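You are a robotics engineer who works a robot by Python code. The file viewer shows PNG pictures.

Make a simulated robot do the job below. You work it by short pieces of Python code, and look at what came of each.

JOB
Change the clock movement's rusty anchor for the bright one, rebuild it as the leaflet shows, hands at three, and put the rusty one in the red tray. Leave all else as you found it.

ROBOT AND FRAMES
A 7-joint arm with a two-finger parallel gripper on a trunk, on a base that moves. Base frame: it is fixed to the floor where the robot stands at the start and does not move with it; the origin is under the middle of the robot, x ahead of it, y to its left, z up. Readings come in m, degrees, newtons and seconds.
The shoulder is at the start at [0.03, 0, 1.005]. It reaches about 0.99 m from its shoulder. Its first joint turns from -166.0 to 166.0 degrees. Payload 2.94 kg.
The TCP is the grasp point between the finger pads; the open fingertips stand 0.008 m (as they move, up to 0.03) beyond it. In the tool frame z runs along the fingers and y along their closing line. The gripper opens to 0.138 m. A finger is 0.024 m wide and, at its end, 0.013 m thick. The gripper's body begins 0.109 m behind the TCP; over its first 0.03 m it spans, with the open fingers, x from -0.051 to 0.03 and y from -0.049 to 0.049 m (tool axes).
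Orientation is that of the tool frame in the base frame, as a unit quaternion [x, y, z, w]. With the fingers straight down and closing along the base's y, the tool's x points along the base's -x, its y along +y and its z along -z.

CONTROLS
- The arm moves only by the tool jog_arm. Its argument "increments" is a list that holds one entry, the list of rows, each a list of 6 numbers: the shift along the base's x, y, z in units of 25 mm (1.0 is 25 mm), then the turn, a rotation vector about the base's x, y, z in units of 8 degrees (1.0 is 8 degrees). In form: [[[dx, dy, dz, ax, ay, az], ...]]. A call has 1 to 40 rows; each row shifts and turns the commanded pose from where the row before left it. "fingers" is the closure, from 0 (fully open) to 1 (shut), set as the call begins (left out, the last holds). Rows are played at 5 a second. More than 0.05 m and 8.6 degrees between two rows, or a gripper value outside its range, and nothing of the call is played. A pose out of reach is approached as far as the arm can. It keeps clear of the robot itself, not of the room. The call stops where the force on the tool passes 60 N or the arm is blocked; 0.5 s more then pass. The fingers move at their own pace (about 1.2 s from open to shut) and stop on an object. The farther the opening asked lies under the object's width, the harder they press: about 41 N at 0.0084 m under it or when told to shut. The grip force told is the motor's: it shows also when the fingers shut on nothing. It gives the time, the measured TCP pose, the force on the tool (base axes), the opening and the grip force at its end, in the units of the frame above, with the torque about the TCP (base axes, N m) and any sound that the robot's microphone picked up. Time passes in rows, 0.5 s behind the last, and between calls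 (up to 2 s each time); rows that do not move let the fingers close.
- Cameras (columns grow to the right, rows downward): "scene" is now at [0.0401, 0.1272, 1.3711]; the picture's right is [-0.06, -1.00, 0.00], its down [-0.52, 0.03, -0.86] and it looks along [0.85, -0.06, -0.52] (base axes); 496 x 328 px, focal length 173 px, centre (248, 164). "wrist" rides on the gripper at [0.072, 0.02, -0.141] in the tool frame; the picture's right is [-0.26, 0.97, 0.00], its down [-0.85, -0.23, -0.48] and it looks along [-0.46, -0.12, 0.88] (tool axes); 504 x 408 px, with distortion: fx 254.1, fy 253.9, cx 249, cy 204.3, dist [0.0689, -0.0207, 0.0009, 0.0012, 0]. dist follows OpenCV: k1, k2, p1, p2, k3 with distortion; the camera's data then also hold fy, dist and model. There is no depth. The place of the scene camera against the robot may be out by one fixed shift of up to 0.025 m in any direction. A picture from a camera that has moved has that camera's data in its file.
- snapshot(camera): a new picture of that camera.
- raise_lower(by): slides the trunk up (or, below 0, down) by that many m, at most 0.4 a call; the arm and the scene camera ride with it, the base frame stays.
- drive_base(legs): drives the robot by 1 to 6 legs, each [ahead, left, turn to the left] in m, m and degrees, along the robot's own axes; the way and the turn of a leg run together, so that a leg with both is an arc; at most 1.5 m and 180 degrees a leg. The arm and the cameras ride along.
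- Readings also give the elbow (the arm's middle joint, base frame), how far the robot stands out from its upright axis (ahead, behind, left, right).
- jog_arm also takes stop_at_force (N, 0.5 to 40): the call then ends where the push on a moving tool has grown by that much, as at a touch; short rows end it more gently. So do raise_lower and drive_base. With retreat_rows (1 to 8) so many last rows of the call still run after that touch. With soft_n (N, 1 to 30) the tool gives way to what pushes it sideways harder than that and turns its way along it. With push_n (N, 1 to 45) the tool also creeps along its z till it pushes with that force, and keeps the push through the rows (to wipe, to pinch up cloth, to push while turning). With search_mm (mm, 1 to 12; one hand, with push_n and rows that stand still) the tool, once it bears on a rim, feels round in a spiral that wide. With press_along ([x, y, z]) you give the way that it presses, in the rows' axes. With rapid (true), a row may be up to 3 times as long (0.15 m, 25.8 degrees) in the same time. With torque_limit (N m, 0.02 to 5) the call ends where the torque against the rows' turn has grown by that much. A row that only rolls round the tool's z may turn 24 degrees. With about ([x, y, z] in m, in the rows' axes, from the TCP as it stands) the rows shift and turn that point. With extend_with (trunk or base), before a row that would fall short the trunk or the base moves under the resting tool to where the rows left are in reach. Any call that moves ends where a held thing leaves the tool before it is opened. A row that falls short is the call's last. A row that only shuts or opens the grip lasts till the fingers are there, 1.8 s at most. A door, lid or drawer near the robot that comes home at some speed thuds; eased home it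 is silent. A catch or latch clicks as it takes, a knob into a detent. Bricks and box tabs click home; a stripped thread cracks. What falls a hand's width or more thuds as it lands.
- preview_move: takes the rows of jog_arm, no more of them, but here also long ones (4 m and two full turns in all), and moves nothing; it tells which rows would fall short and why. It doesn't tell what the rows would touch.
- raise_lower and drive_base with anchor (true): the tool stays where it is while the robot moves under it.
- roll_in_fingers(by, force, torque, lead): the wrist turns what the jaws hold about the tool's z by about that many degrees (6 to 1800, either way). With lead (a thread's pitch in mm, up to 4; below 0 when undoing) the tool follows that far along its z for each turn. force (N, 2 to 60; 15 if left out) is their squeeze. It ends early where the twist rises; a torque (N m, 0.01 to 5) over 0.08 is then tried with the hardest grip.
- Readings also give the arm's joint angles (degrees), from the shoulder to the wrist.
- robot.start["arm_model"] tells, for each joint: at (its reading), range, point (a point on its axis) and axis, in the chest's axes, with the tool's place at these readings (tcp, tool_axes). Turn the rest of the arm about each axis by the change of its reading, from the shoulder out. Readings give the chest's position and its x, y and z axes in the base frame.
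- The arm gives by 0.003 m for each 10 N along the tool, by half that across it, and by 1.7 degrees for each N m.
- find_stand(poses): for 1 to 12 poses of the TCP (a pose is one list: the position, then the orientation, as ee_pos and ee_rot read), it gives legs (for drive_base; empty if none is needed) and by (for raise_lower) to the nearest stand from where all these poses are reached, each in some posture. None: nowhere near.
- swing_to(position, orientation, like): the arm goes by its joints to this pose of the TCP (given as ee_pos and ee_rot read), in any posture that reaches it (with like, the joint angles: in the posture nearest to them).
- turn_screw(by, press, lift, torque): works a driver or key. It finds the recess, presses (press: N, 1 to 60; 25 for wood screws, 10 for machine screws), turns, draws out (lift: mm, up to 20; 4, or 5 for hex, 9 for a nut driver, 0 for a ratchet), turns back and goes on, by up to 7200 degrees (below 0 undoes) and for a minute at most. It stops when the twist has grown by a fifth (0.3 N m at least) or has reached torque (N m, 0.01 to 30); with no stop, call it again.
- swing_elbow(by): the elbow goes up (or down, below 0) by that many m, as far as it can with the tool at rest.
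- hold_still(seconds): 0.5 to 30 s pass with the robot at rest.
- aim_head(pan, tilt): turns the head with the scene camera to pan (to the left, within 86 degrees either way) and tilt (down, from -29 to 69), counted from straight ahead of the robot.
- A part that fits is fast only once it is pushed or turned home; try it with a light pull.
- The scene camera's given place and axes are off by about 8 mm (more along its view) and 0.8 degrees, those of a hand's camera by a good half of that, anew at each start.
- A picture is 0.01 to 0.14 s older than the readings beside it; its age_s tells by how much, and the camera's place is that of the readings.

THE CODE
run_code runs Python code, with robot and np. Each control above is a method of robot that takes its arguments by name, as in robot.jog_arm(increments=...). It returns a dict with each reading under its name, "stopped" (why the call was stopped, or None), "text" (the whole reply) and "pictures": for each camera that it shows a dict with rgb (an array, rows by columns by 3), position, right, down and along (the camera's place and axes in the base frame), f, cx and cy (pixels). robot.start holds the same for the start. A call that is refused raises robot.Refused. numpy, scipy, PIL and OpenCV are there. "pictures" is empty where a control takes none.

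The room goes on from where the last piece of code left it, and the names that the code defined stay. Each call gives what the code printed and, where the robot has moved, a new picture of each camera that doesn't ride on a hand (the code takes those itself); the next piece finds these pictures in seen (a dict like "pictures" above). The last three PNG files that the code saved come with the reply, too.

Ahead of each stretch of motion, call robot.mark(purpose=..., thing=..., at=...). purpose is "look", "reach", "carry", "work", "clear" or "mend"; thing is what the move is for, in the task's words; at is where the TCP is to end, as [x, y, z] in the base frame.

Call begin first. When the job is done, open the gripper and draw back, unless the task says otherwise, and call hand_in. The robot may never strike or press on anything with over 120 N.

Request:
begin()

```text
The code runs in /workdir/runs/start0.
time: 0.0
ee_pos: [0.384, 0.1984, 1.0201]
ee_rot: [0.0, 1.0, 0.0, 0.0]
contact_force: [0.2, -1.0, -0.2]
torque: [-0.03, 0.01, 0.02]
grip_width: 0.1381
finger_force: 0.0
joint angles: [-19.6, 4.4, 10.3, 102.7, -0.8, 73.0, 30.1]
elbow: [0.0865, 0.0269, 1.3637]
trunk travel left (down, up): [-0.225, 0.229]
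robot x, y, heading: [-0.004, 0.001, -0.1]
stands out: [0.435, 0.283, 0.292, 0.283]
chest position: [-0.0006, -0.0001, 1.0054]
chest axes: [[1.0, 0.0, 0.0], [0.0, 1.0, 0.0], [0.0, 0.0, 1.0]]
head pan, tilt: [-3.7, 31.2]
at 0 s; pictures: scene
```

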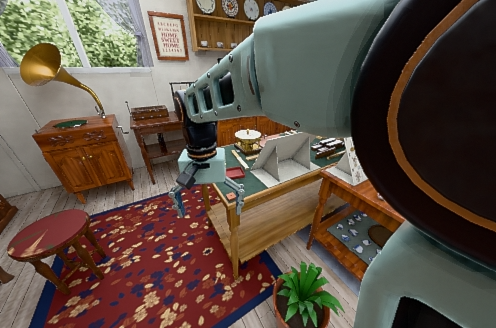

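```python
import json
from PIL import Image
s=robot.start
for k,v in s.items():
    if k!='pictures': print(k,':',v)
print(s['pictures'].keys())
for k,p in s['pictures'].items():
    print(k,{a:b for a,b in p.items() if a!='rgb'})
def save(p,name,scale=3,crop=None):
    a=p['rgb'] if isinstance(p,dict) else p
    im=Image.fromarray(np.asarray(a).astype(np.uint8))
    if crop: im=im.crop(crop)
    im=im.resize((int(im.width*scale),int(im.height*scale)),Image.LANCZOS)
    im.save(name)
r=robot.snapshot(camera='scene'); print(r.keys())
save(r['pictures']['scene'],'a.png',3)
w=robot.snapshot(camera='wrist')
print({a:b for a,b in w['pictures']['wrist'].items() if a!='rgb'})
save(w['pictures']['wrist'],'b.png',2)
print([m for m in dir(robot) if not m.startswith('_')])
```

```text
stopped : None
text : time: 0.0
ee_pos: [0.384, 0.1984, 1.0201]
ee_rot: [0.0, 1.0, 0.0, 0.0]
contact_force: [0.2, -1.0, -0.2]
torque: [-0.03, 0.01, 0.02]
grip_width: 0.1381
finger_force: 0.0
joint angles: [-19.6, 4.4, 10.3, 102.7, -0.8, 73.0, 30.1]
elbow: [0.0865, 0.0269, 1.3637]
trunk travel left (down, up): [-0.225, 0.229]
robot x, y, heading: [-0.004, 0.001, -0.1]
stands out: [0.435, 0.283, 0.292, 0.283]
chest position: [-0.0006, -0.0001, 1.0054]
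chest axes: [[1.0, 0.0, 0.0], [0.0, 1.0, 0.0], [0.0, 0.0, 1.0]]
head pan, tilt: [-3.7, 31.2]
time : 0.0
ee_pos : [0.384, 0.1984, 1.0201]
ee_rot : [0.0, 1.0, 0.0, 0.0]
contact_force : [0.2, -1.0, -0.2]
torque : [-0.03, 0.01, 0.02]
grip_width : 0.1381
finger_force : 0.0
joint angles : [-19.6, 4.4, 10.3, 102.7, -0.8, 73.0, 30.1]
elbow : [0.0865, 0.0269, 1.3637]
trunk travel left (down, up) : [-0.225, 0.229]
robot x, y, heading : [-0.004, 0.001, -0.1]
stands out : [0.435, 0.283, 0.292, 0.283]
chest position : [-0.0006, -0.0001, 1.0054]
chest axes : [[1.0, 0.0, 0.0], [0.0, 1.0, 0.0], [0.0, 0.0, 1.0]]
head pan, tilt : [-3.7, 31.2]
arm_model : {'at': [-19.62, 4.41, 10.32, 102.69, -0.8, 72.96, 30.14], 'range': [[-164.0, 164.0], [-84.0, 118.0], [-147.0, 147.0], [2.0, 147.0], [-164.0, 164.0], [-115.0, 115.0], [-172.0, 172.0]], 'point': [[0.03, 0.0, -0.14], [0.03, 0.0, 0.0], [0.0378, 0.0028, 0.1077], [0.0856, 0.0263, 0.3563], [0.1871, 0.0847, 0.3562], [0.3839, 0.199, 0.2865], [0.3839, 0.1991, 0.2165]], 'axis': [[0.0, 0.0, -1.0], [-0.3357, 0.942, 0.0], [0.0725, 0.0258, 0.997], [-0.4986, 0.8667, 0.0138], [0.8268, 0.4802, -0.2929], [-0.5022, 0.8648, 0.0004], [-0.0001, 0.0004, -1.0]], 'slides': [False, False, False, False, False, False, False], 'tcp': [0.3839, 0.1991, 0.0145], 'tool_axes': [[-1.0, -0.0001, 0.0001], [-0.0001, 1.0, 0.0004], [-0.0001, 0.0004, -1.0]]}
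dict_keys(['scene', 'wrist'])
scene {'position': array([0.0401, 0.1272, 1.3711]), 'right': array([-0.0648, -0.9979,  0.    ]), 'down': array([-0.517 ,  0.0336, -0.8553]), 'along': array([ 0.8535, -0.0555, -0.5181]), 'f': 172.8, 'cx': 248.0, 'cy': 164.0, 'age_s': 0.016}
wrist {'position': array([0.3117, 0.2192, 1.1604]), 'right': array([2.624e-01, 9.650e-01, 4.000e-04]), 'down': array([ 0.8485, -0.231 ,  0.4761]), 'along': array([ 0.4595, -0.1246, -0.8794]), 'f': 254.1, 'cx': 249.0, 'cy': 204.3, 'fy': 253.9, 'dist': array([ 0.0689, -0.0207,  0.0009,  0.0012,  0.    ]), 'model': 'radial', 'age_s': 0.03}
dict_keys(['stopped', 'text', 'taken', 'pictures'])
{'position': array([0.3117, 0.2192, 1.1604]), 'right': array([2.624e-01, 9.650e-01, 4.000e-04]), 'down': array([ 0.8485, -0.231 ,  0.4761]), 'along': array([ 0.4595, -0.1246, -0.8794]), 'f': 254.1, 'cx': 249.0, 'cy': 204.3, 'fy': 253.9, 'dist': array([ 0.0689, -0.0207,  0.0009,  0.0012,  0.    ]), 'model': 'radial', 'age_s': 0.03}
['Refused', 'start']
at 0 s; pictures: a.png, b.png
```

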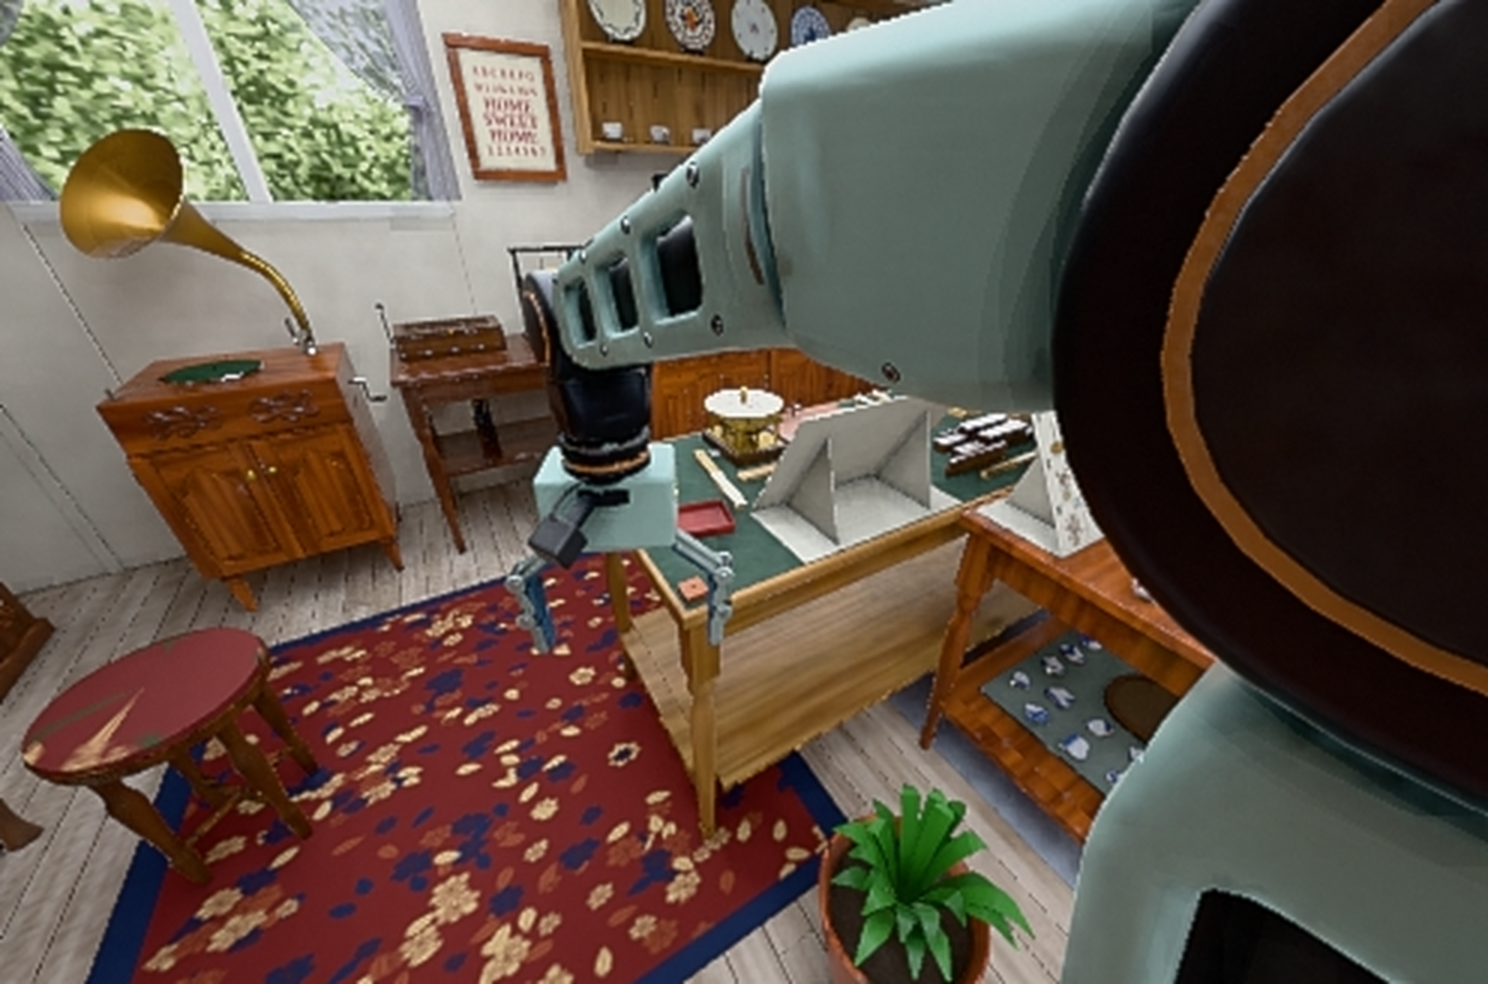

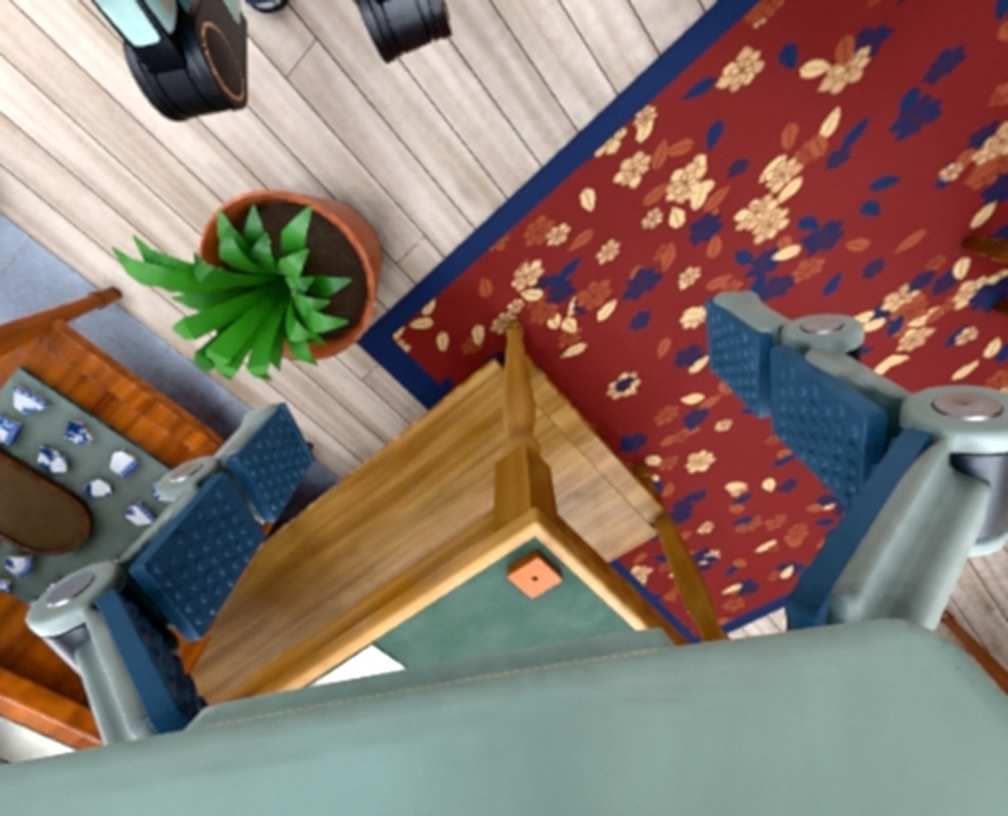

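```python
import cv2
from scipy.spatial.transform import Rotation as Rot
np.set_printoptions(precision=4,suppress=True)
def ray(p,u,v):
    if 'dist' in p:
        K=np.array([[p['f'],0,p['cx']],[0,p.get('fy',p['f']),p['cy']],[0,0,1]])
        x,y=cv2.undistortPoints(np.array([[[u,v]]],float),K,np.array(p['dist']))[0,0]
    else:
        x=(u-p['cx'])/p['f'];y=(v-p['cy'])/p['f']
    d=np.array(p['right'])*x+np.array(p['down'])*y+np.array(p['along'])
    return np.array(p['position']),d/np.linalg.norm(d)
def onz(p,u,v,z):
    o,d=ray(p,u,v); return o+d*(z-o[2])/d[2]
def proj(p,X):
    X=np.atleast_2d(np.array(X,float))-np.array(p['position'])
    c=np.stack([X@p['right'],X@p['down'],X@p['along']],1)
    if 'dist' in p:
        K=np.array([[p['f'],0,p['cx']],[0,p.get('fy',p['f']),p['cy']],[0,0,1]])
        return cv2.projectPoints(c,np.zeros(3),np.zeros(3),K,np.array(p['dist']))[0][:,0]
    return np.stack([c[:,0]/c[:,2]*p['f']+p['cx'],c[:,1]/c[:,2]*p['f']+p['cy']],1)
def tri(obs):
    A=np.zeros((3,3));b=np.zeros(3);rs=[]
    for p,u,v in obs:
        o,d=ray(p,u,v);M=np.eye(3)-np.outer(d,d);A+=M;b+=M@o;rs.append((o,M))
    X=np.linalg.solve(A,b)
    return X,[round(float(np.linalg.norm(M@(X-o))),4) for o,M in rs]
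S0=r['pictures']['scene'];W0=w['pictures']['wrist']
print('leg',onz(S0,236,278,0),onz(W0,257,163,0))
print('block',tri([(S0,231,196),(W0,267,288)]))
print('corner',tri([(S0,230,205),(W0,267,257)]))
save(S0,'a.png',8,(200,110,380,220))
```

```text
leg [0.6949 0.1728 0.    ] [0.7119 0.1503 0.    ]
block (array([0.6274, 0.1641, 0.8545]), [0.0025, 0.0025])
corner (array([0.5997, 0.1718, 0.8204]), [0.0032, 0.0032])
at 0 s; pictures: a.png
```

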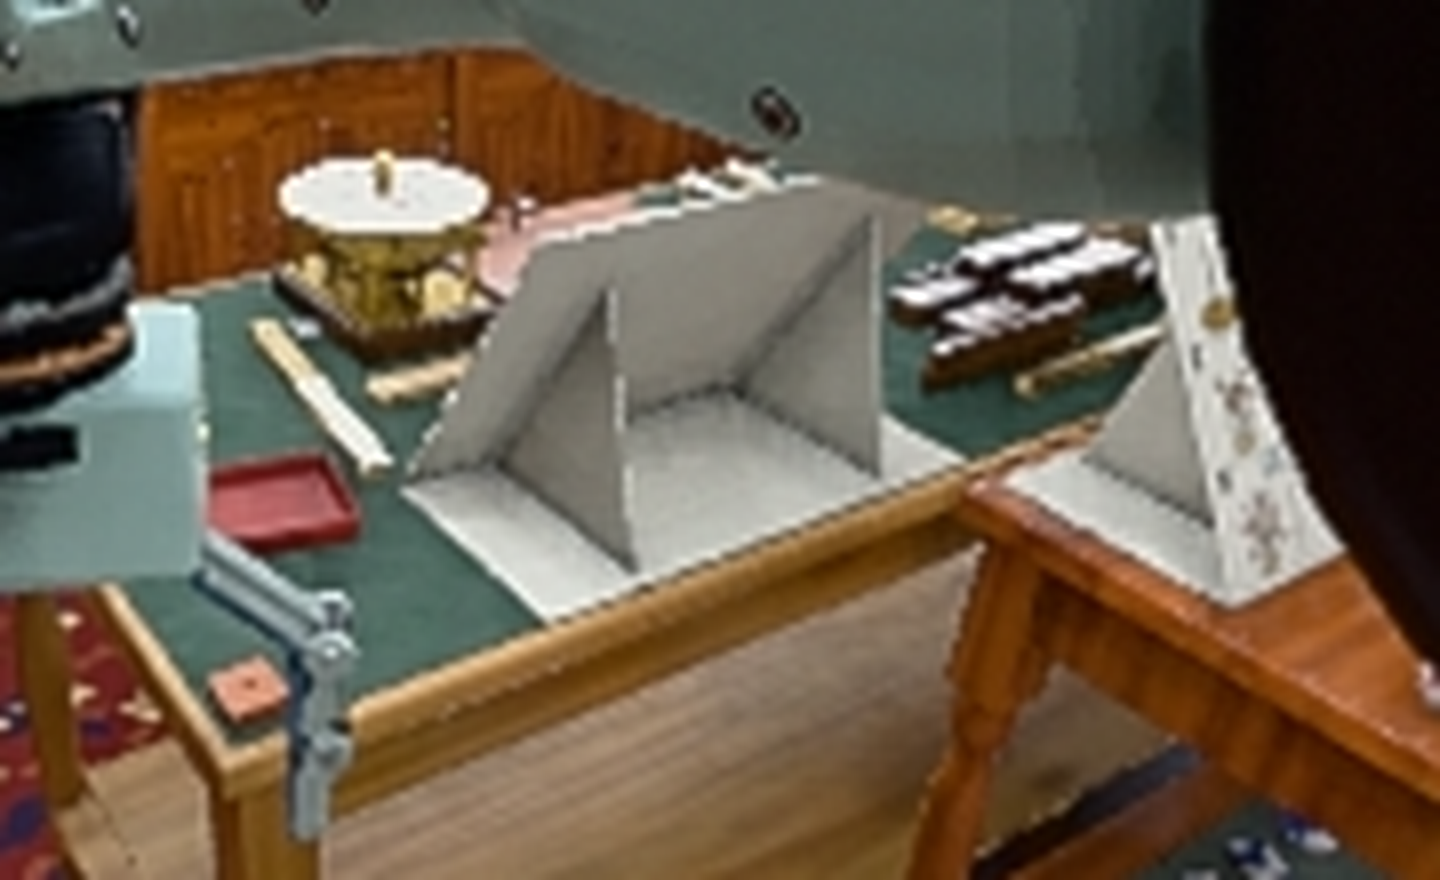

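```python
for z in (0.74,0.78,0.82):
    print(z)
    for n,(u,v) in dict(corner=(228.5,205.5),edgeR=(320,169),edgeL=(212,183),farL=(218,148),farL2=(234,144),clockbase=(246,154),tray=(235,173),leafA=(250,171),leafB=(269,187),leafC=(320,167)).items():
        print('  ',n,onz(S0,u,v,z))
    print('  w', onz(W0,267,255,z),onz(W0,110,350,z),onz(W0,340,318,z))
for n,(u,v) in dict(leg=(236,278),leg2=(208,212),stool1=(101,278),stool2=(105,257),stool3=(67,293),gram1=(83,203),gram2=(133,190),side1=(154,184),rug1=(282,272),rug2=(30,327),rug3=(73,218),rug4=(200,186),tab2leg=(308,249),plant=(300,320),cab=(16,210)).items():
    print(n,onz(S0,u,v,0))
for n,(u,v) in dict(leg=(257,163),leg2=(323,235),plant=(150,140),stool=(484,122),tab2=(59,147)).items():
    print(n,onz(W0,u,v,0))
```

```text
0.74
   corner [0.6827 0.1841 0.74  ]
   edgeR [ 0.9836 -0.4196  0.74  ]
   edgeL [0.8753 0.2881 0.74  ]
   farL [1.3524 0.292  0.74  ]
   farL2 [1.4233 0.1595 0.74  ]
   clockbase [1.2309 0.0654 0.74  ]
   tray [0.9727 0.1511 0.74  ]
   leafA [0.9898 0.0522 0.74  ]
   leafB [ 0.8159 -0.0449  0.74  ]
   leafC [ 1.0082 -0.4302  0.74  ]
  w [0.6582 0.1643 0.74  ] [ 0.8522 -0.303   0.74  ] [0.8905 0.2895 0.74  ]
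0.78
   corner [0.6419 0.1805 0.78  ]
   edgeR [ 0.9238 -0.3849  0.78  ]
   edgeL [0.8224 0.2779 0.78  ]
   farL [1.2692 0.2816 0.78  ]
   farL2 [1.3357 0.1575 0.78  ]
   clockbase [1.1554 0.0693 0.78  ]
   tray [0.9136 0.1496 0.78  ]
   leafA [0.9296 0.057  0.78  ]
   leafB [ 0.7667 -0.034   0.78  ]
   leafC [ 0.9468 -0.3949  0.78  ]
  w [0.6253 0.1695 0.78  ] [ 0.8008 -0.2533  0.78  ] [0.8354 0.2829 0.78  ]
0.82
   corner [0.6012 0.1768 0.82  ]
   edgeR [ 0.864  -0.3503  0.82  ]
   edgeL [0.7695 0.2677 0.82  ]
   farL [1.186  0.2711 0.82  ]
   farL2 [1.248  0.1554 0.82  ]
   clockbase [1.0799 0.0732 0.82  ]
   tray [0.8545 0.1481 0.82  ]
   leafA [0.8694 0.0617 0.82  ]
   leafB [ 0.7175 -0.0231  0.82  ]
   leafC [ 0.8855 -0.3595  0.82  ]
  w [0.5923 0.1747 0.82  ] [ 0.7494 -0.2036  0.82  ] [0.7803 0.2762 0.82  ]
leg [0.6949 0.1728 0.    ]
leg2 [1.3553 0.4626 0.    ]
stool1 [0.7591 1.1603 0.    ]
stool2 [0.9214 1.232  0.    ]
stool3 [0.6748 1.3302 0.    ]
gram1 [1.58  1.872 0.   ]
gram2 [1.7759 1.4281 0.    ]
side1 [1.8818 1.2186 0.    ]
rug1 [ 0.7143 -0.1735  0.    ]
rug2 [0.5033 1.4054 0.    ]
rug3 [1.3626 1.8129 0.    ]
rug4 [1.8019 0.6214 0.    ]
tab2leg [ 0.8823 -0.4358  0.    ]
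plant [ 0.4304 -0.2187  0.    ]
cab [ 1.5162  2.5047 -0.    ]
leg [0.7119 0.1503 0.    ]
leg2 [1.2109 0.3978 0.    ]
plant [ 0.4813 -0.2902  0.    ]
stool [0.7949 1.1225 0.    ]
tab2 [ 0.4092 -0.6942  0.    ]
at 0 s; pictures: none, as the robot has not moved
```

```python
for z in (0.4,0.45,0.5):
    print([onz(S0,u,v,z)[:2] for u,v in [(89,220),(85,235),(60,250),(50,235)]])
def twist_leg(cur,goal):
    # cur, goal: x,y,deg -> constant-twist leg
    th=np.radians(cur[2]); R=np.array([[np.cos(th),np.sin(th)],[-np.sin(th),np.cos(th)]])
    d=R@(np.array(goal[:2])-np.array(cur[:2])); a=np.radians((goal[2]-cur[2]+180)%360-180)
    if abs(a)<1e-6: return [float(d[0]),float(d[1]),0.]
    V=np.array([[np.sin(a),-(1-np.cos(a))],[1-np.cos(a),np.sin(a)]])/a
    v=np.linalg.solve(V,d); return [float(v[0]),float(v[1]),float(np.degrees(a))]
e1=np.array([np.cos(np.radians(27.5)),np.sin(np.radians(27.5))]);e2=np.array([e1[1],-e1[0]]);C0=np.array([0.64,0.175])
def T(a,b): return C0+a*e1+b*e2
p1=[*T(-0.2,-0.40),27.5]; p2=[*T(0.55,-0.40),27.5]
legs=[twist_leg([-0.004,0.001,-0.1],p1),twist_leg(p1,p2)]
print(p1,p2,legs)
for X in [(0.76,1.16),(0.92,1.23),(0.79,1.12),(1.88,1.22),(1.78,1.43),(1.21,0.40),(1.355,0.46)]:
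    d=np.array(X)-C0; print(X,d@e1,d@e2)
```

```text
[array([0.9505, 1.1939]), array([0.8243, 1.1319]), array([0.7261, 1.2044]), array([0.839 , 1.3576])]
[array([0.9036, 1.139 ]), array([0.784 , 1.0802]), array([0.6908, 1.149 ]), array([0.7979, 1.2943])]
[array([0.8568, 1.0841]), array([0.7436, 1.0284]), array([0.6555, 1.0935]), array([0.7567, 1.2309])]
[np.float64(0.27789838807034206), np.float64(0.43745461062428187), 27.5] [np.float64(0.9431565129540085), np.float64(0.7837660705505574), 27.5] [[0.3809195057205996, 0.3607506362808194, 27.599999999999994], [0.7500000000000001, -1.061426547100529e-17, 0.0]]
(0.76, 1.16) 0.561263684017895 -0.8182958370923442
(0.92, 1.23) 0.7355078202528629 -0.8065068172972143
(0.79, 1.12) 0.5694040644838404 -0.7689629453681645
(1.88, 1.22) 1.582420733971605 -0.3543580402597997
(1.78, 1.43) 1.5906868594331405 -0.5868051765507295
(1.21, 0.4) 0.609489612889469 0.06361927207886937
(1.355, 0.46) 0.7658111004944131 0.07735217100725603
at 0 s; pictures: none, as the robot has not moved
```

```python
def base(r): return list(r['robot x, y, heading'])
def show(r):
    print({k:r[k] for k in ('time','stopped','ee_pos','ee_rot','contact_force','torque','grip_width','finger_force','joint angles','robot x, y, heading') if k in r})
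    ex=[l for l in r['text'].split('\n') if not any(l.startswith(k) for k in ('time','ee_','contact_f','torque:','grip_w','finger_f','joint a','elbow','trunk t','robot x','stands','chest','head'))]
    if ex: print(ex)
def snap(c):
    return robot.snapshot(camera=c)['pictures'][c]
p1=[*T(-0.2,-0.385),27.5]; p2=[*T(0.15,-0.38),27.5]
robot.mark(purpose='reach',thing='the clock movement, round the table to its front',at=[1.0,0.9,1.02])
r=robot.drive_base(legs=[twist_leg([-0.004,0.001,-0.1],p1),twist_leg(p1,p2)])
show(r)
S1=snap('scene');W1=snap('wrist')
save(S1,'a.png',3);save(W1,'b.png',2)
```

```text
{'time': 6.2, 'stopped': "stopped in leg 1: the robot was blocked (the scanner: something stands in the base's way); the commanded pose is now the measured one", 'ee_pos': [0.4783, 0.4207, 1.0197], 'ee_rot': [-0.096, 0.995, 0.0, 0.0], 'contact_force': [0.6, 0.2, 0.0], 'torque': [0.03, -0.04, -0.02], 'grip_width': 0.1381, 'finger_force': 0.0, 'joint angles': [-19.6, 4.4, 10.3, 102.7, -0.8, 73.0, 30.1], 'robot x, y, heading': [0.1378, 0.1532, 10.9]}
['stops so far: 1', "stopped in leg 1: the robot was blocked (the scanner: something stands in the base's way); the commanded pose is now the measured one"]
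at 6 s; pictures: scene, a.png, b.png
```

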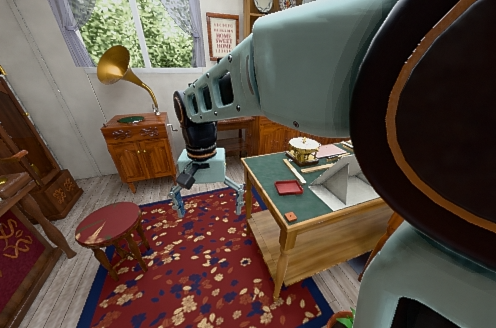

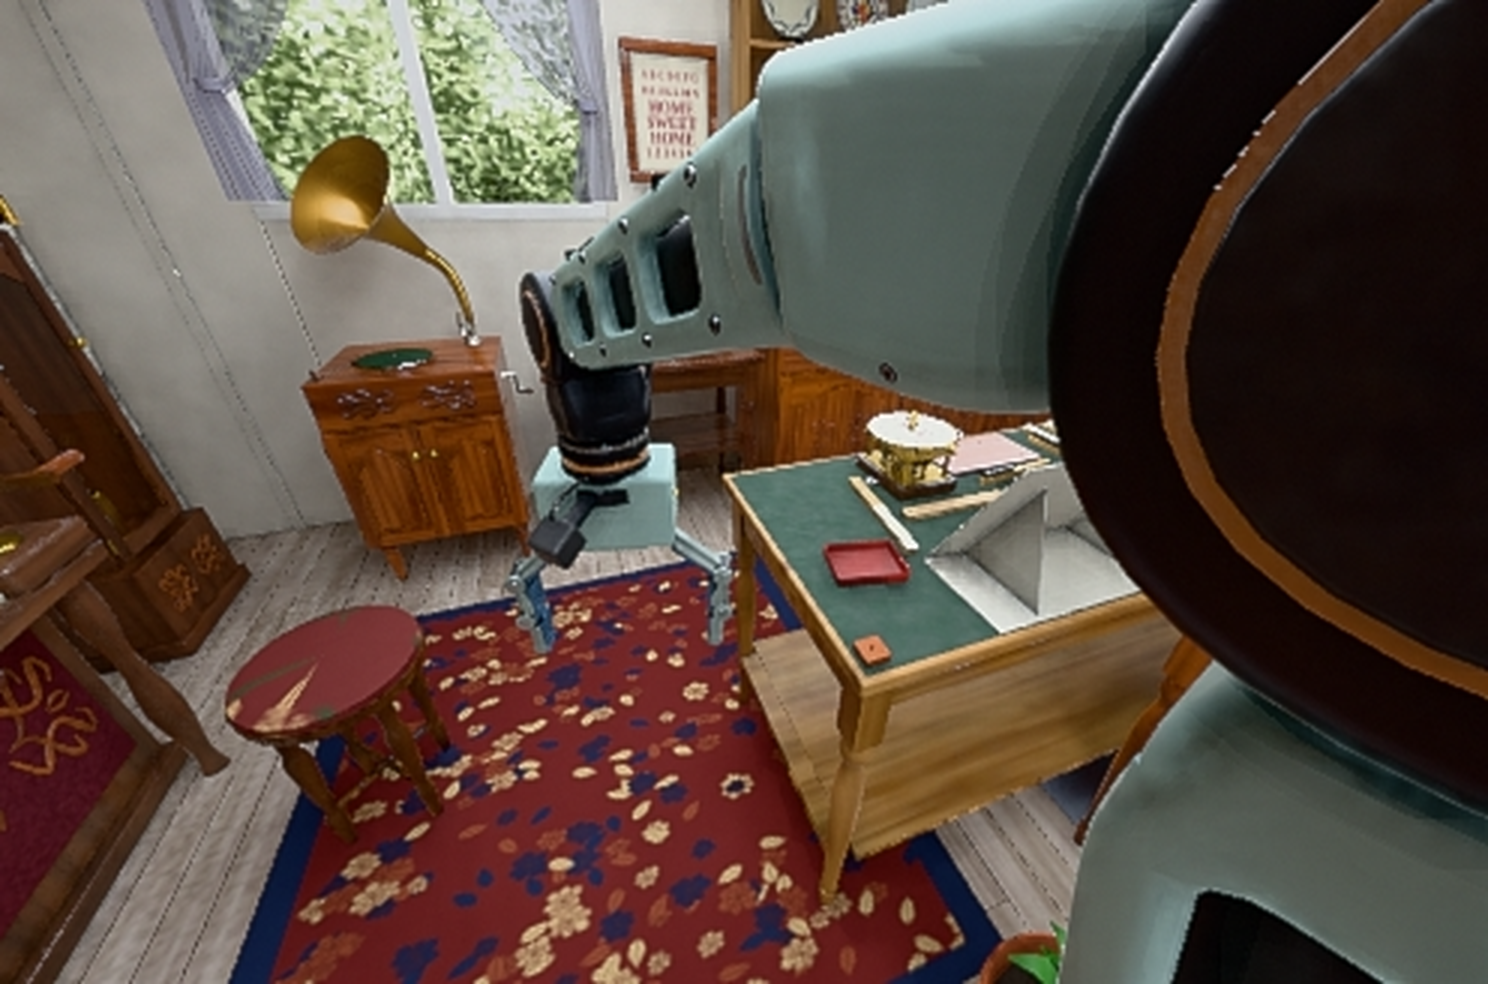

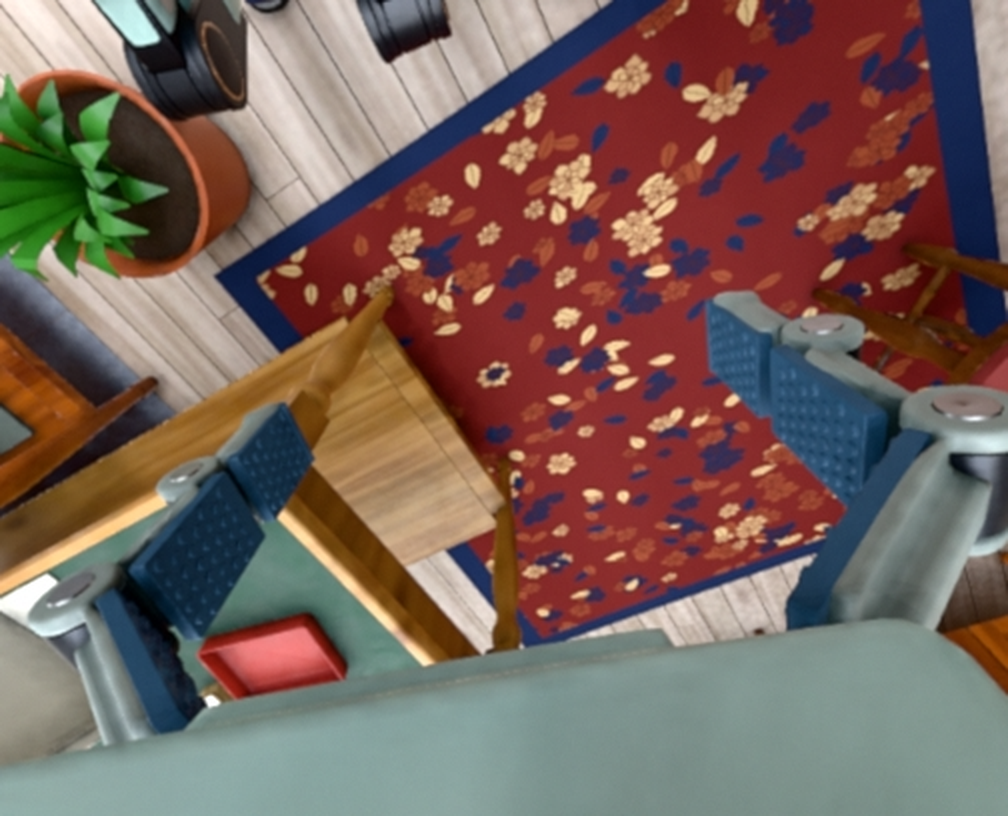

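```python
print(r['text'])
print('corner',tri([(S0,229,205.5),(W0,267,255),(S1,287,227)]))
print('block',tri([(S0,231,196),(W0,267,288),(S1,290.5,216.5)]))
print('leg',tri([(S0,236,278),(W0,257,163),(S1,276,299),(W1,194,146)]))
print('clocktop',tri([(S0,248,129.5),(S1,304,137.5)]))
# pot rim
for z in (0.15,0.2,0.25,0.3):
    print(z,'W0',[onz(W0,u,v,z)[:2] for u,v in [(135,95),(190,135),(160,178),(101,125)]])
    print(z,'W1',[onz(W1,u,v,z)[:2] for u,v in [(40,35),(103,95),(75,137)]])
for z in (0.05,0.1,0.2):
    print(z,'wheels',[onz(W1,u,v,z)[:2] for u,v in [(90,59),(120,50),(195,30),(225,18)]])
print('potbase',onz(W1,124,90,0), onz(W1,105,59,0.02))
for n,(u,v) in dict(farL=(241.5,158.5),cornr=(287,227),far2=(286,151)).items():
    print(n,[onz(S1,u,v,z) for z in(0.78,0.8,0.82)])
for n,(u,v) in dict(st1=(145,270),st2=(148,249),st3=(116,279),piano=(71,257),piano2=(20,327),legfar=(248,235)).items():
    print(n,onz(S1,u,v,0))
```

```text
time: 6.2
ee_pos: [0.4783, 0.4207, 1.0197]
ee_rot: [-0.096, 0.995, 0.0, 0.0]
contact_force: [0.6, 0.2, 0.0]
torque: [0.03, -0.04, -0.02]
grip_width: 0.1381
finger_force: 0.0
joint angles: [-19.6, 4.4, 10.3, 102.7, -0.8, 73.0, 30.1]
elbow: [0.2182, 0.1939, 1.3614]
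trunk travel left (down, up): [-0.225, 0.229]
robot x, y, heading: [0.1378, 0.1532, 10.9]
stands out: [0.435, 0.283, 0.292, 0.283]
chest position: [0.139, 0.1533, 1.0052]
chest axes: [[0.9818, 0.19, 0.0], [-0.19, 0.9818, 0.0], [0.0, 0.0, 1.0]]
head pan, tilt: [-3.7, 31.2]
stops so far: 1
stopped in leg 1: the robot was blocked (the scanner: something stands in the base's way); the commanded pose is now the measured one
corner (array([0.6341, 0.1779, 0.7838]), [0.0027, 0.0126, 0.0111])
block (array([0.6699, 0.1659, 0.8158]), [0.0023, 0.0096, 0.008])
leg (array([0.6987, 0.1611, 0.0122]), [0.0143, 0.013, 0.0094, 0.0104])
clocktop (array([1.2925, 0.0458, 0.9164]), [0.0001, 0.0001])
0.15 W0 [array([ 0.2986, -0.2031]), array([ 0.481 , -0.0659]), array([ 0.6174, -0.2557]), array([ 0.3617, -0.3759])]
0.15 W1 [array([ 0.2841, -0.2393]), array([ 0.4677, -0.1041]), array([ 0.6076, -0.2626])]
0.2 W0 [array([ 0.2993, -0.1822]), array([ 0.4726, -0.0518]), array([ 0.6023, -0.2322]), array([ 0.3592, -0.3464])]
0.2 W1 [array([ 0.2901, -0.2064]), array([ 0.4646, -0.0778]), array([ 0.5976, -0.2286])]
0.25 W0 [array([ 0.2999, -0.1613]), array([ 0.4642, -0.0377]), array([ 0.5871, -0.2087]), array([ 0.3567, -0.317 ])]
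0.25 W1 [array([ 0.2961, -0.1735]), array([ 0.4615, -0.0516]), array([ 0.5876, -0.1945])]
0.3 W0 [array([ 0.3006, -0.1404]), array([ 0.4559, -0.0236]), array([ 0.572 , -0.1852]), array([ 0.3543, -0.2875])]
0.3 W1 [array([ 0.302 , -0.1405]), array([ 0.4584, -0.0253]), array([ 0.5776, -0.1604])]
0.05 wheels [array([ 0.3525, -0.1597]), array([ 0.3308, -0.0411]), array([0.288 , 0.2427]), array([0.2617, 0.3532])]
0.1 wheels [array([ 0.3549, -0.1333]), array([ 0.3341, -0.0201]), array([0.2933, 0.251 ]), array([0.2682, 0.3565])]
0.2 wheels [array([ 0.3596, -0.0805]), array([0.3408, 0.0221]), array([0.3038, 0.2676]), array([0.2811, 0.3632])]
potbase [ 0.4633 -0.0917  0.    ] [ 0.354  -0.1196  0.02  ]
farL [array([1.1903, 0.4624, 0.78  ]), array([1.1553, 0.4564, 0.8   ]), array([1.1202, 0.4504, 0.82  ])]
cornr [array([0.6457, 0.1856, 0.78  ]), array([0.6291, 0.189 , 0.8   ]), array([0.6125, 0.1924, 0.82  ])]
far2 [array([1.3464, 0.1478, 0.78  ]), array([1.306 , 0.1525, 0.8   ]), array([1.2657, 0.1571, 0.82  ])]
st1 [0.757  1.1518 0.    ]
st2 [0.9181 1.2342 0.    ]
st3 [0.6719 1.322  0.    ]
piano [0.7753 1.811  0.    ]
piano2 [0.359  1.6876 0.    ]
legfar [1.1595 0.4129 0.    ]
at 6 s; pictures: none, as the robot has not moved
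```

```python
C0=np.array([0.63,0.182])
p0=base(r); pa=[0.15,0.36,14.]; pb=[*T(-0.1,-0.385),27.5]; pc=[*T(0.3,-0.38),27.5]
legs=[twist_leg(p0,pa),twist_leg(pa,pb),twist_leg(pb,pc)];print(pb,pc,legs)
robot.mark(purpose='reach',thing='the clock movement, round the table to its front',at=[1.0,1.0,1.02])
r=robot.drive_base(legs=legs)
show(r)
S2=snap('scene');W2=snap('wrist')
save(S2,'a.png',3);save(W2,'b.png',2)
```

```text
[np.float64(0.3635257005866897), np.float64(0.47732430945011195), 27.5] [np.float64(0.7206387769241536), np.float64(0.6575887005782344), 27.5] [[0.056503508664527295, 0.19933114177109254, 3.0999999999999943], [0.24180129613018583, 0.03414277450360352, 13.5], [0.4, -0.005000000000000034, 0.0]]
{'time': 7.8, 'stopped': "stopped in leg 1: the robot was blocked (the scanner: something stands in the base's way); the commanded pose is now the measured one", 'ee_pos': [0.4783, 0.4207, 1.0197], 'ee_rot': [-0.096, 0.995, 0.0, 0.0], 'contact_force': [0.9, 0.0, -0.1], 'torque': [0.0, 0.0, 0.02], 'grip_width': 0.1381, 'finger_force': 0.0, 'joint angles': [-19.6, 4.4, 10.3, 102.7, -0.8, 73.0, 30.1], 'robot x, y, heading': [0.1378, 0.1532, 10.9]}
['stops so far: 2', "stopped in leg 1: the robot was blocked (the scanner: something stands in the base's way); the commanded pose is now the measured one"]
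at 8 s; pictures: scene, a.png, b.png
```

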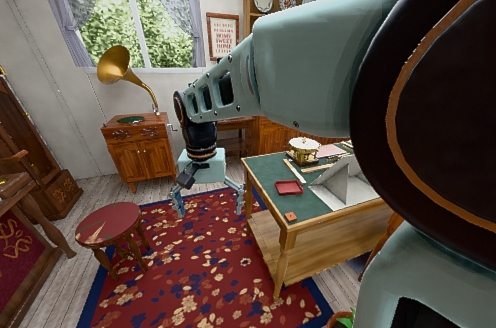

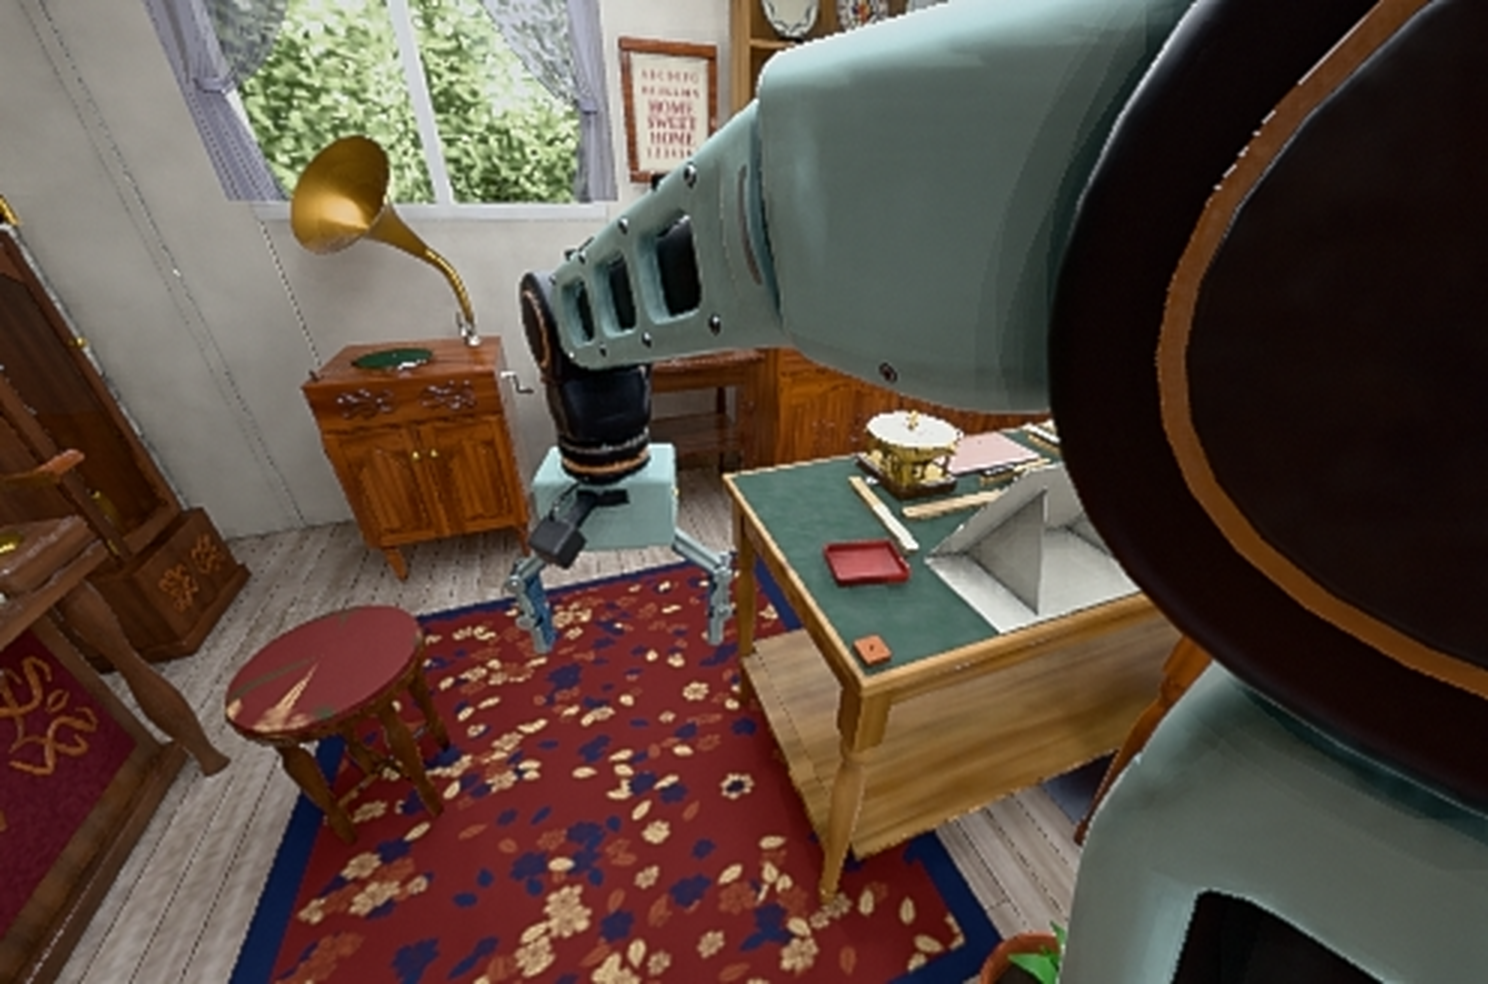

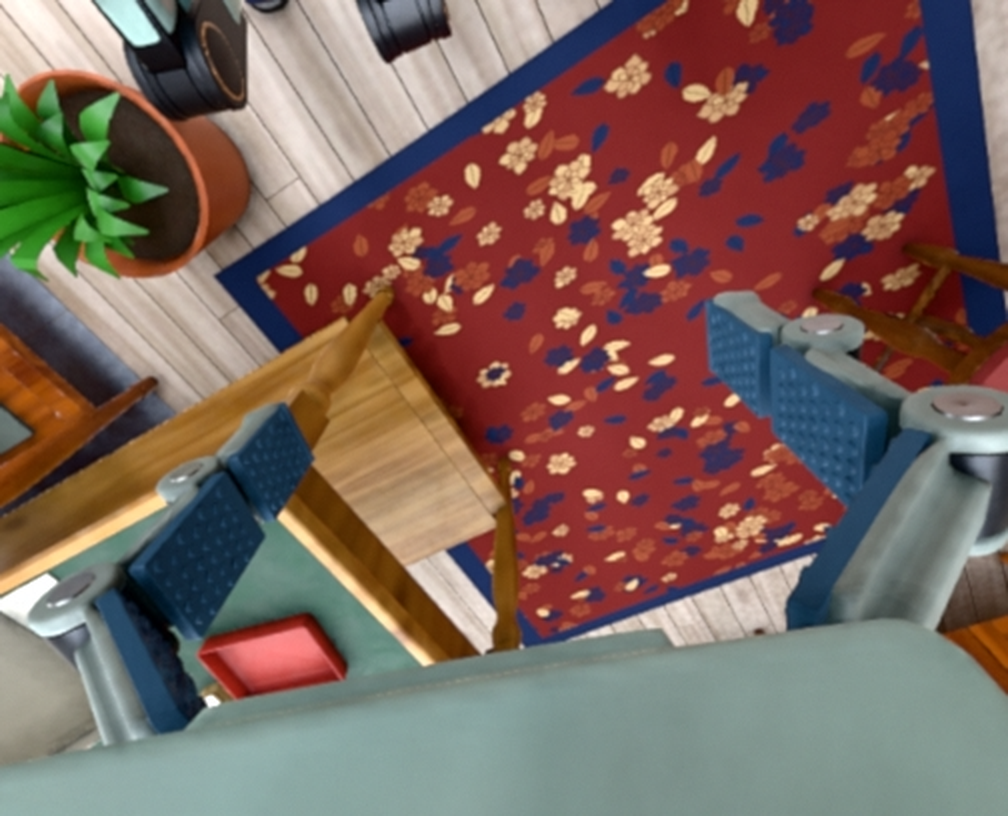

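```python
robot.mark(purpose='look',thing='what blocks the base',at=r['ee_pos'])
r=robot.aim_head(pan=75,tilt=62)
show(r)
S3=snap('scene');save(S3,'a.png',3)
```

```text
{'time': 9.8, 'stopped': None, 'ee_pos': [0.4784, 0.4207, 1.0197], 'ee_rot': [-0.096, 0.995, 0.0, 0.0], 'contact_force': [-0.1, 0.3, -0.1], 'torque': [0.03, 0.03, -0.03], 'grip_width': 0.1381, 'finger_force': 0.0, 'joint angles': [-19.6, 4.4, 10.3, 102.7, -0.8, 73.0, 30.1], 'robot x, y, heading': [0.1378, 0.1532, 10.9]}
['stops so far: 2']
at 10 s; pictures: scene, a.png
```

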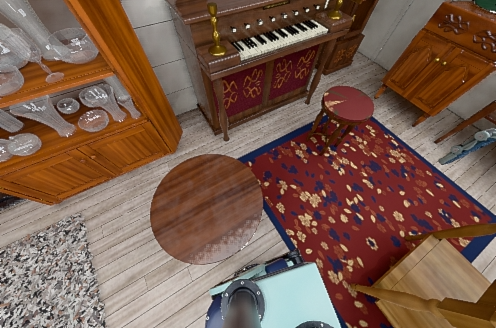

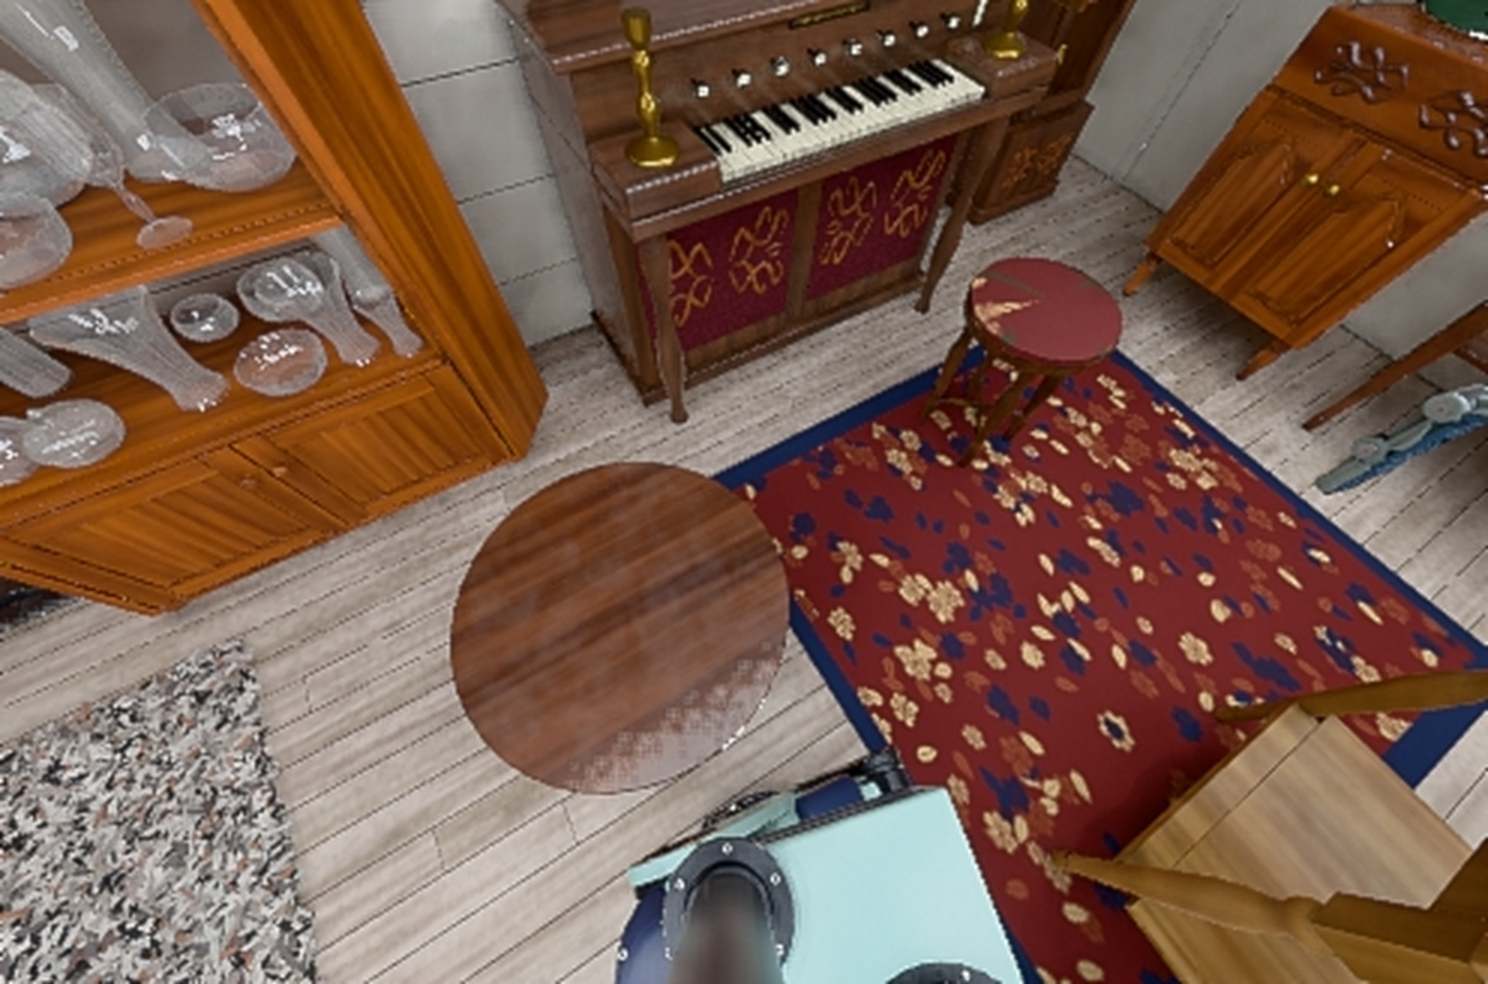

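```python
print({a:b for a,b in S3.items() if a!='rgb'})
pts=np.array([(620,462),(700,477),(760,520),(789,600),(775,690),(720,757),(660,787),(600,794),(520,770),(465,700),(451,630),(475,545),(540,487)])/3
def circ(P):
    A=np.c_[2*P,np.ones(len(P))];b=(P**2).sum(1);x=np.linalg.lstsq(A,b,rcond=None)[0];return x[:2],np.sqrt(x[2]+x[:2]@x[:2])
b0=base(r);th=np.radians(b0[2]);Rb=np.array([[np.cos(th),np.sin(th)],[-np.sin(th),np.cos(th)]])
for z in (0.4,0.5,0.55,0.6,0.65,0.7):
    c,rad=circ(np.array([onz(S3,u,v,z)[:2] for u,v in pts]));print(z,c,rad,'robot frame',Rb@(c-b0[:2]))
pts=np.array([(1040,257),(1095,280),(1122,325),(1100,360),(1050,362),(990,335),(968,295),(990,265)])/3
for z in (0.4,0.45,0.5,0.55):
    c,rad=circ(np.array([onz(S3,u,v,z)[:2] for u,v in pts]));print('stool',z,c,rad,(c-C0)@e1,(c-C0)@e2)
print(onz(S3,320,155,0),onz(S3,308,140,0),onz(S3,350,287,0),onz(S3,405,238,0))
print(tri([(S3,352/1,287),(S1,276,299)]))
```

```text
{'position': array([0.0412, 0.3509, 1.3157]), 'right': array([ 0.9974, -0.0719,  0.    ]), 'down': array([-0.0635, -0.8806, -0.4696]), 'along': array([ 0.0338,  0.4684, -0.8829]), 'f': 172.8, 'cx': 248.0, 'cy': 164.0, 'age_s': 0.025}
0.4 [-0.1579  0.6275] 0.30011595376495637 robot frame [-0.2007  0.5217]
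0.5 [-0.1362  0.5973] 0.26734146935248815 robot frame [-0.185   0.4879]
0.55 [-0.1253  0.5822] 0.2509542271462561 robot frame [-0.1772  0.471 ]
0.6 [-0.1144  0.5671] 0.23456698494002204 robot frame [-0.1694  0.4541]
0.65 [-0.1035  0.552 ] 0.2181797427337897 robot frame [-0.1616  0.4372]
0.7 [-0.0927  0.5369] 0.20179250052755643 robot frame [-0.1538  0.4203]
stool 0.4 [0.8542 1.3001] 0.1841591038104973 0.7151764316870464 -0.888230678145065
stool 0.45 [0.8098 1.2483] 0.17410345764851434 0.6518664464578732 -0.8627563434858754
stool 0.5 [0.7654 1.1964] 0.1640478114865358 0.5885564612287008 -0.837282008826689
stool 0.55 [0.721  1.1446] 0.1539921653245539 0.5252464759995443 -0.8118076741674759
[0.735  1.0932 0.    ] [0.667  1.2612 0.    ] [0.6653 0.1338 0.    ] [1.1491 0.3824 0.    ]
(array([0.6457, 0.1606, 0.0928]), [0.0174, 0.0174])
at 10 s; pictures: none, as the robot has not moved
```

```python
save(S3,'a.png',7,(170,220,370,328))
save(W2,'b.png',4,(0,0,300,150))
def RF(X): return Rb@(np.array(X[:2])-b0[:2])
for n,(u,v) in dict(bodyFL=(945,788),bodyRL=(630,872),wheelFL=(885,748),wheelM=(735,795),mastc=(727,905),mastL=(727,838),bodyF=(1025,983)).items():
    print(n,[RF(onz(S3,u/3,v/3,z)) for z in (0.1,0.2,0.3,0.4,0.5)])
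print(RF(S3['position']),RF(S1['position']))
```

```text
bodyFL [array([0.3286, 0.0711]), array([0.2969, 0.0827]), array([0.2651, 0.0943]), array([0.2333, 0.1059]), array([0.2016, 0.1176])]
bodyRL [array([-0.3135,  0.099 ]), array([-0.2924,  0.1083]), array([-0.2713,  0.1176]), array([-0.2503,  0.127 ]), array([-0.2292,  0.1363])]
wheelFL [array([0.2385, 0.1709]), array([0.2142, 0.1743]), array([0.1898, 0.1777]), array([0.1655, 0.1812]), array([0.1411, 0.1846])]
wheelM [array([-0.0877,  0.17  ]), array([-0.0852,  0.1735]), array([-0.0827,  0.177 ]), array([-0.0802,  0.1805]), array([-0.0778,  0.184 ])]
mastc [array([-0.1467,  0.0023]), array([-0.1393,  0.0196]), array([-0.132 ,  0.0368]), array([-0.1247,  0.0541]), array([-0.1173,  0.0714])]
mastL [array([-0.1212,  0.1036]), array([-0.1159,  0.1125]), array([-0.1107,  0.1215]), array([-0.1054,  0.1304]), array([-0.1002,  0.1394])]
bodyF [array([ 0.3349, -0.2405]), array([ 0.3026, -0.2032]), array([ 0.2703, -0.166 ]), array([ 0.2381, -0.1287]), array([ 0.2058, -0.0915])]
[-0.0575  0.2124] [0.0415 0.1265]
at 10 s; pictures: a.png, b.png
```

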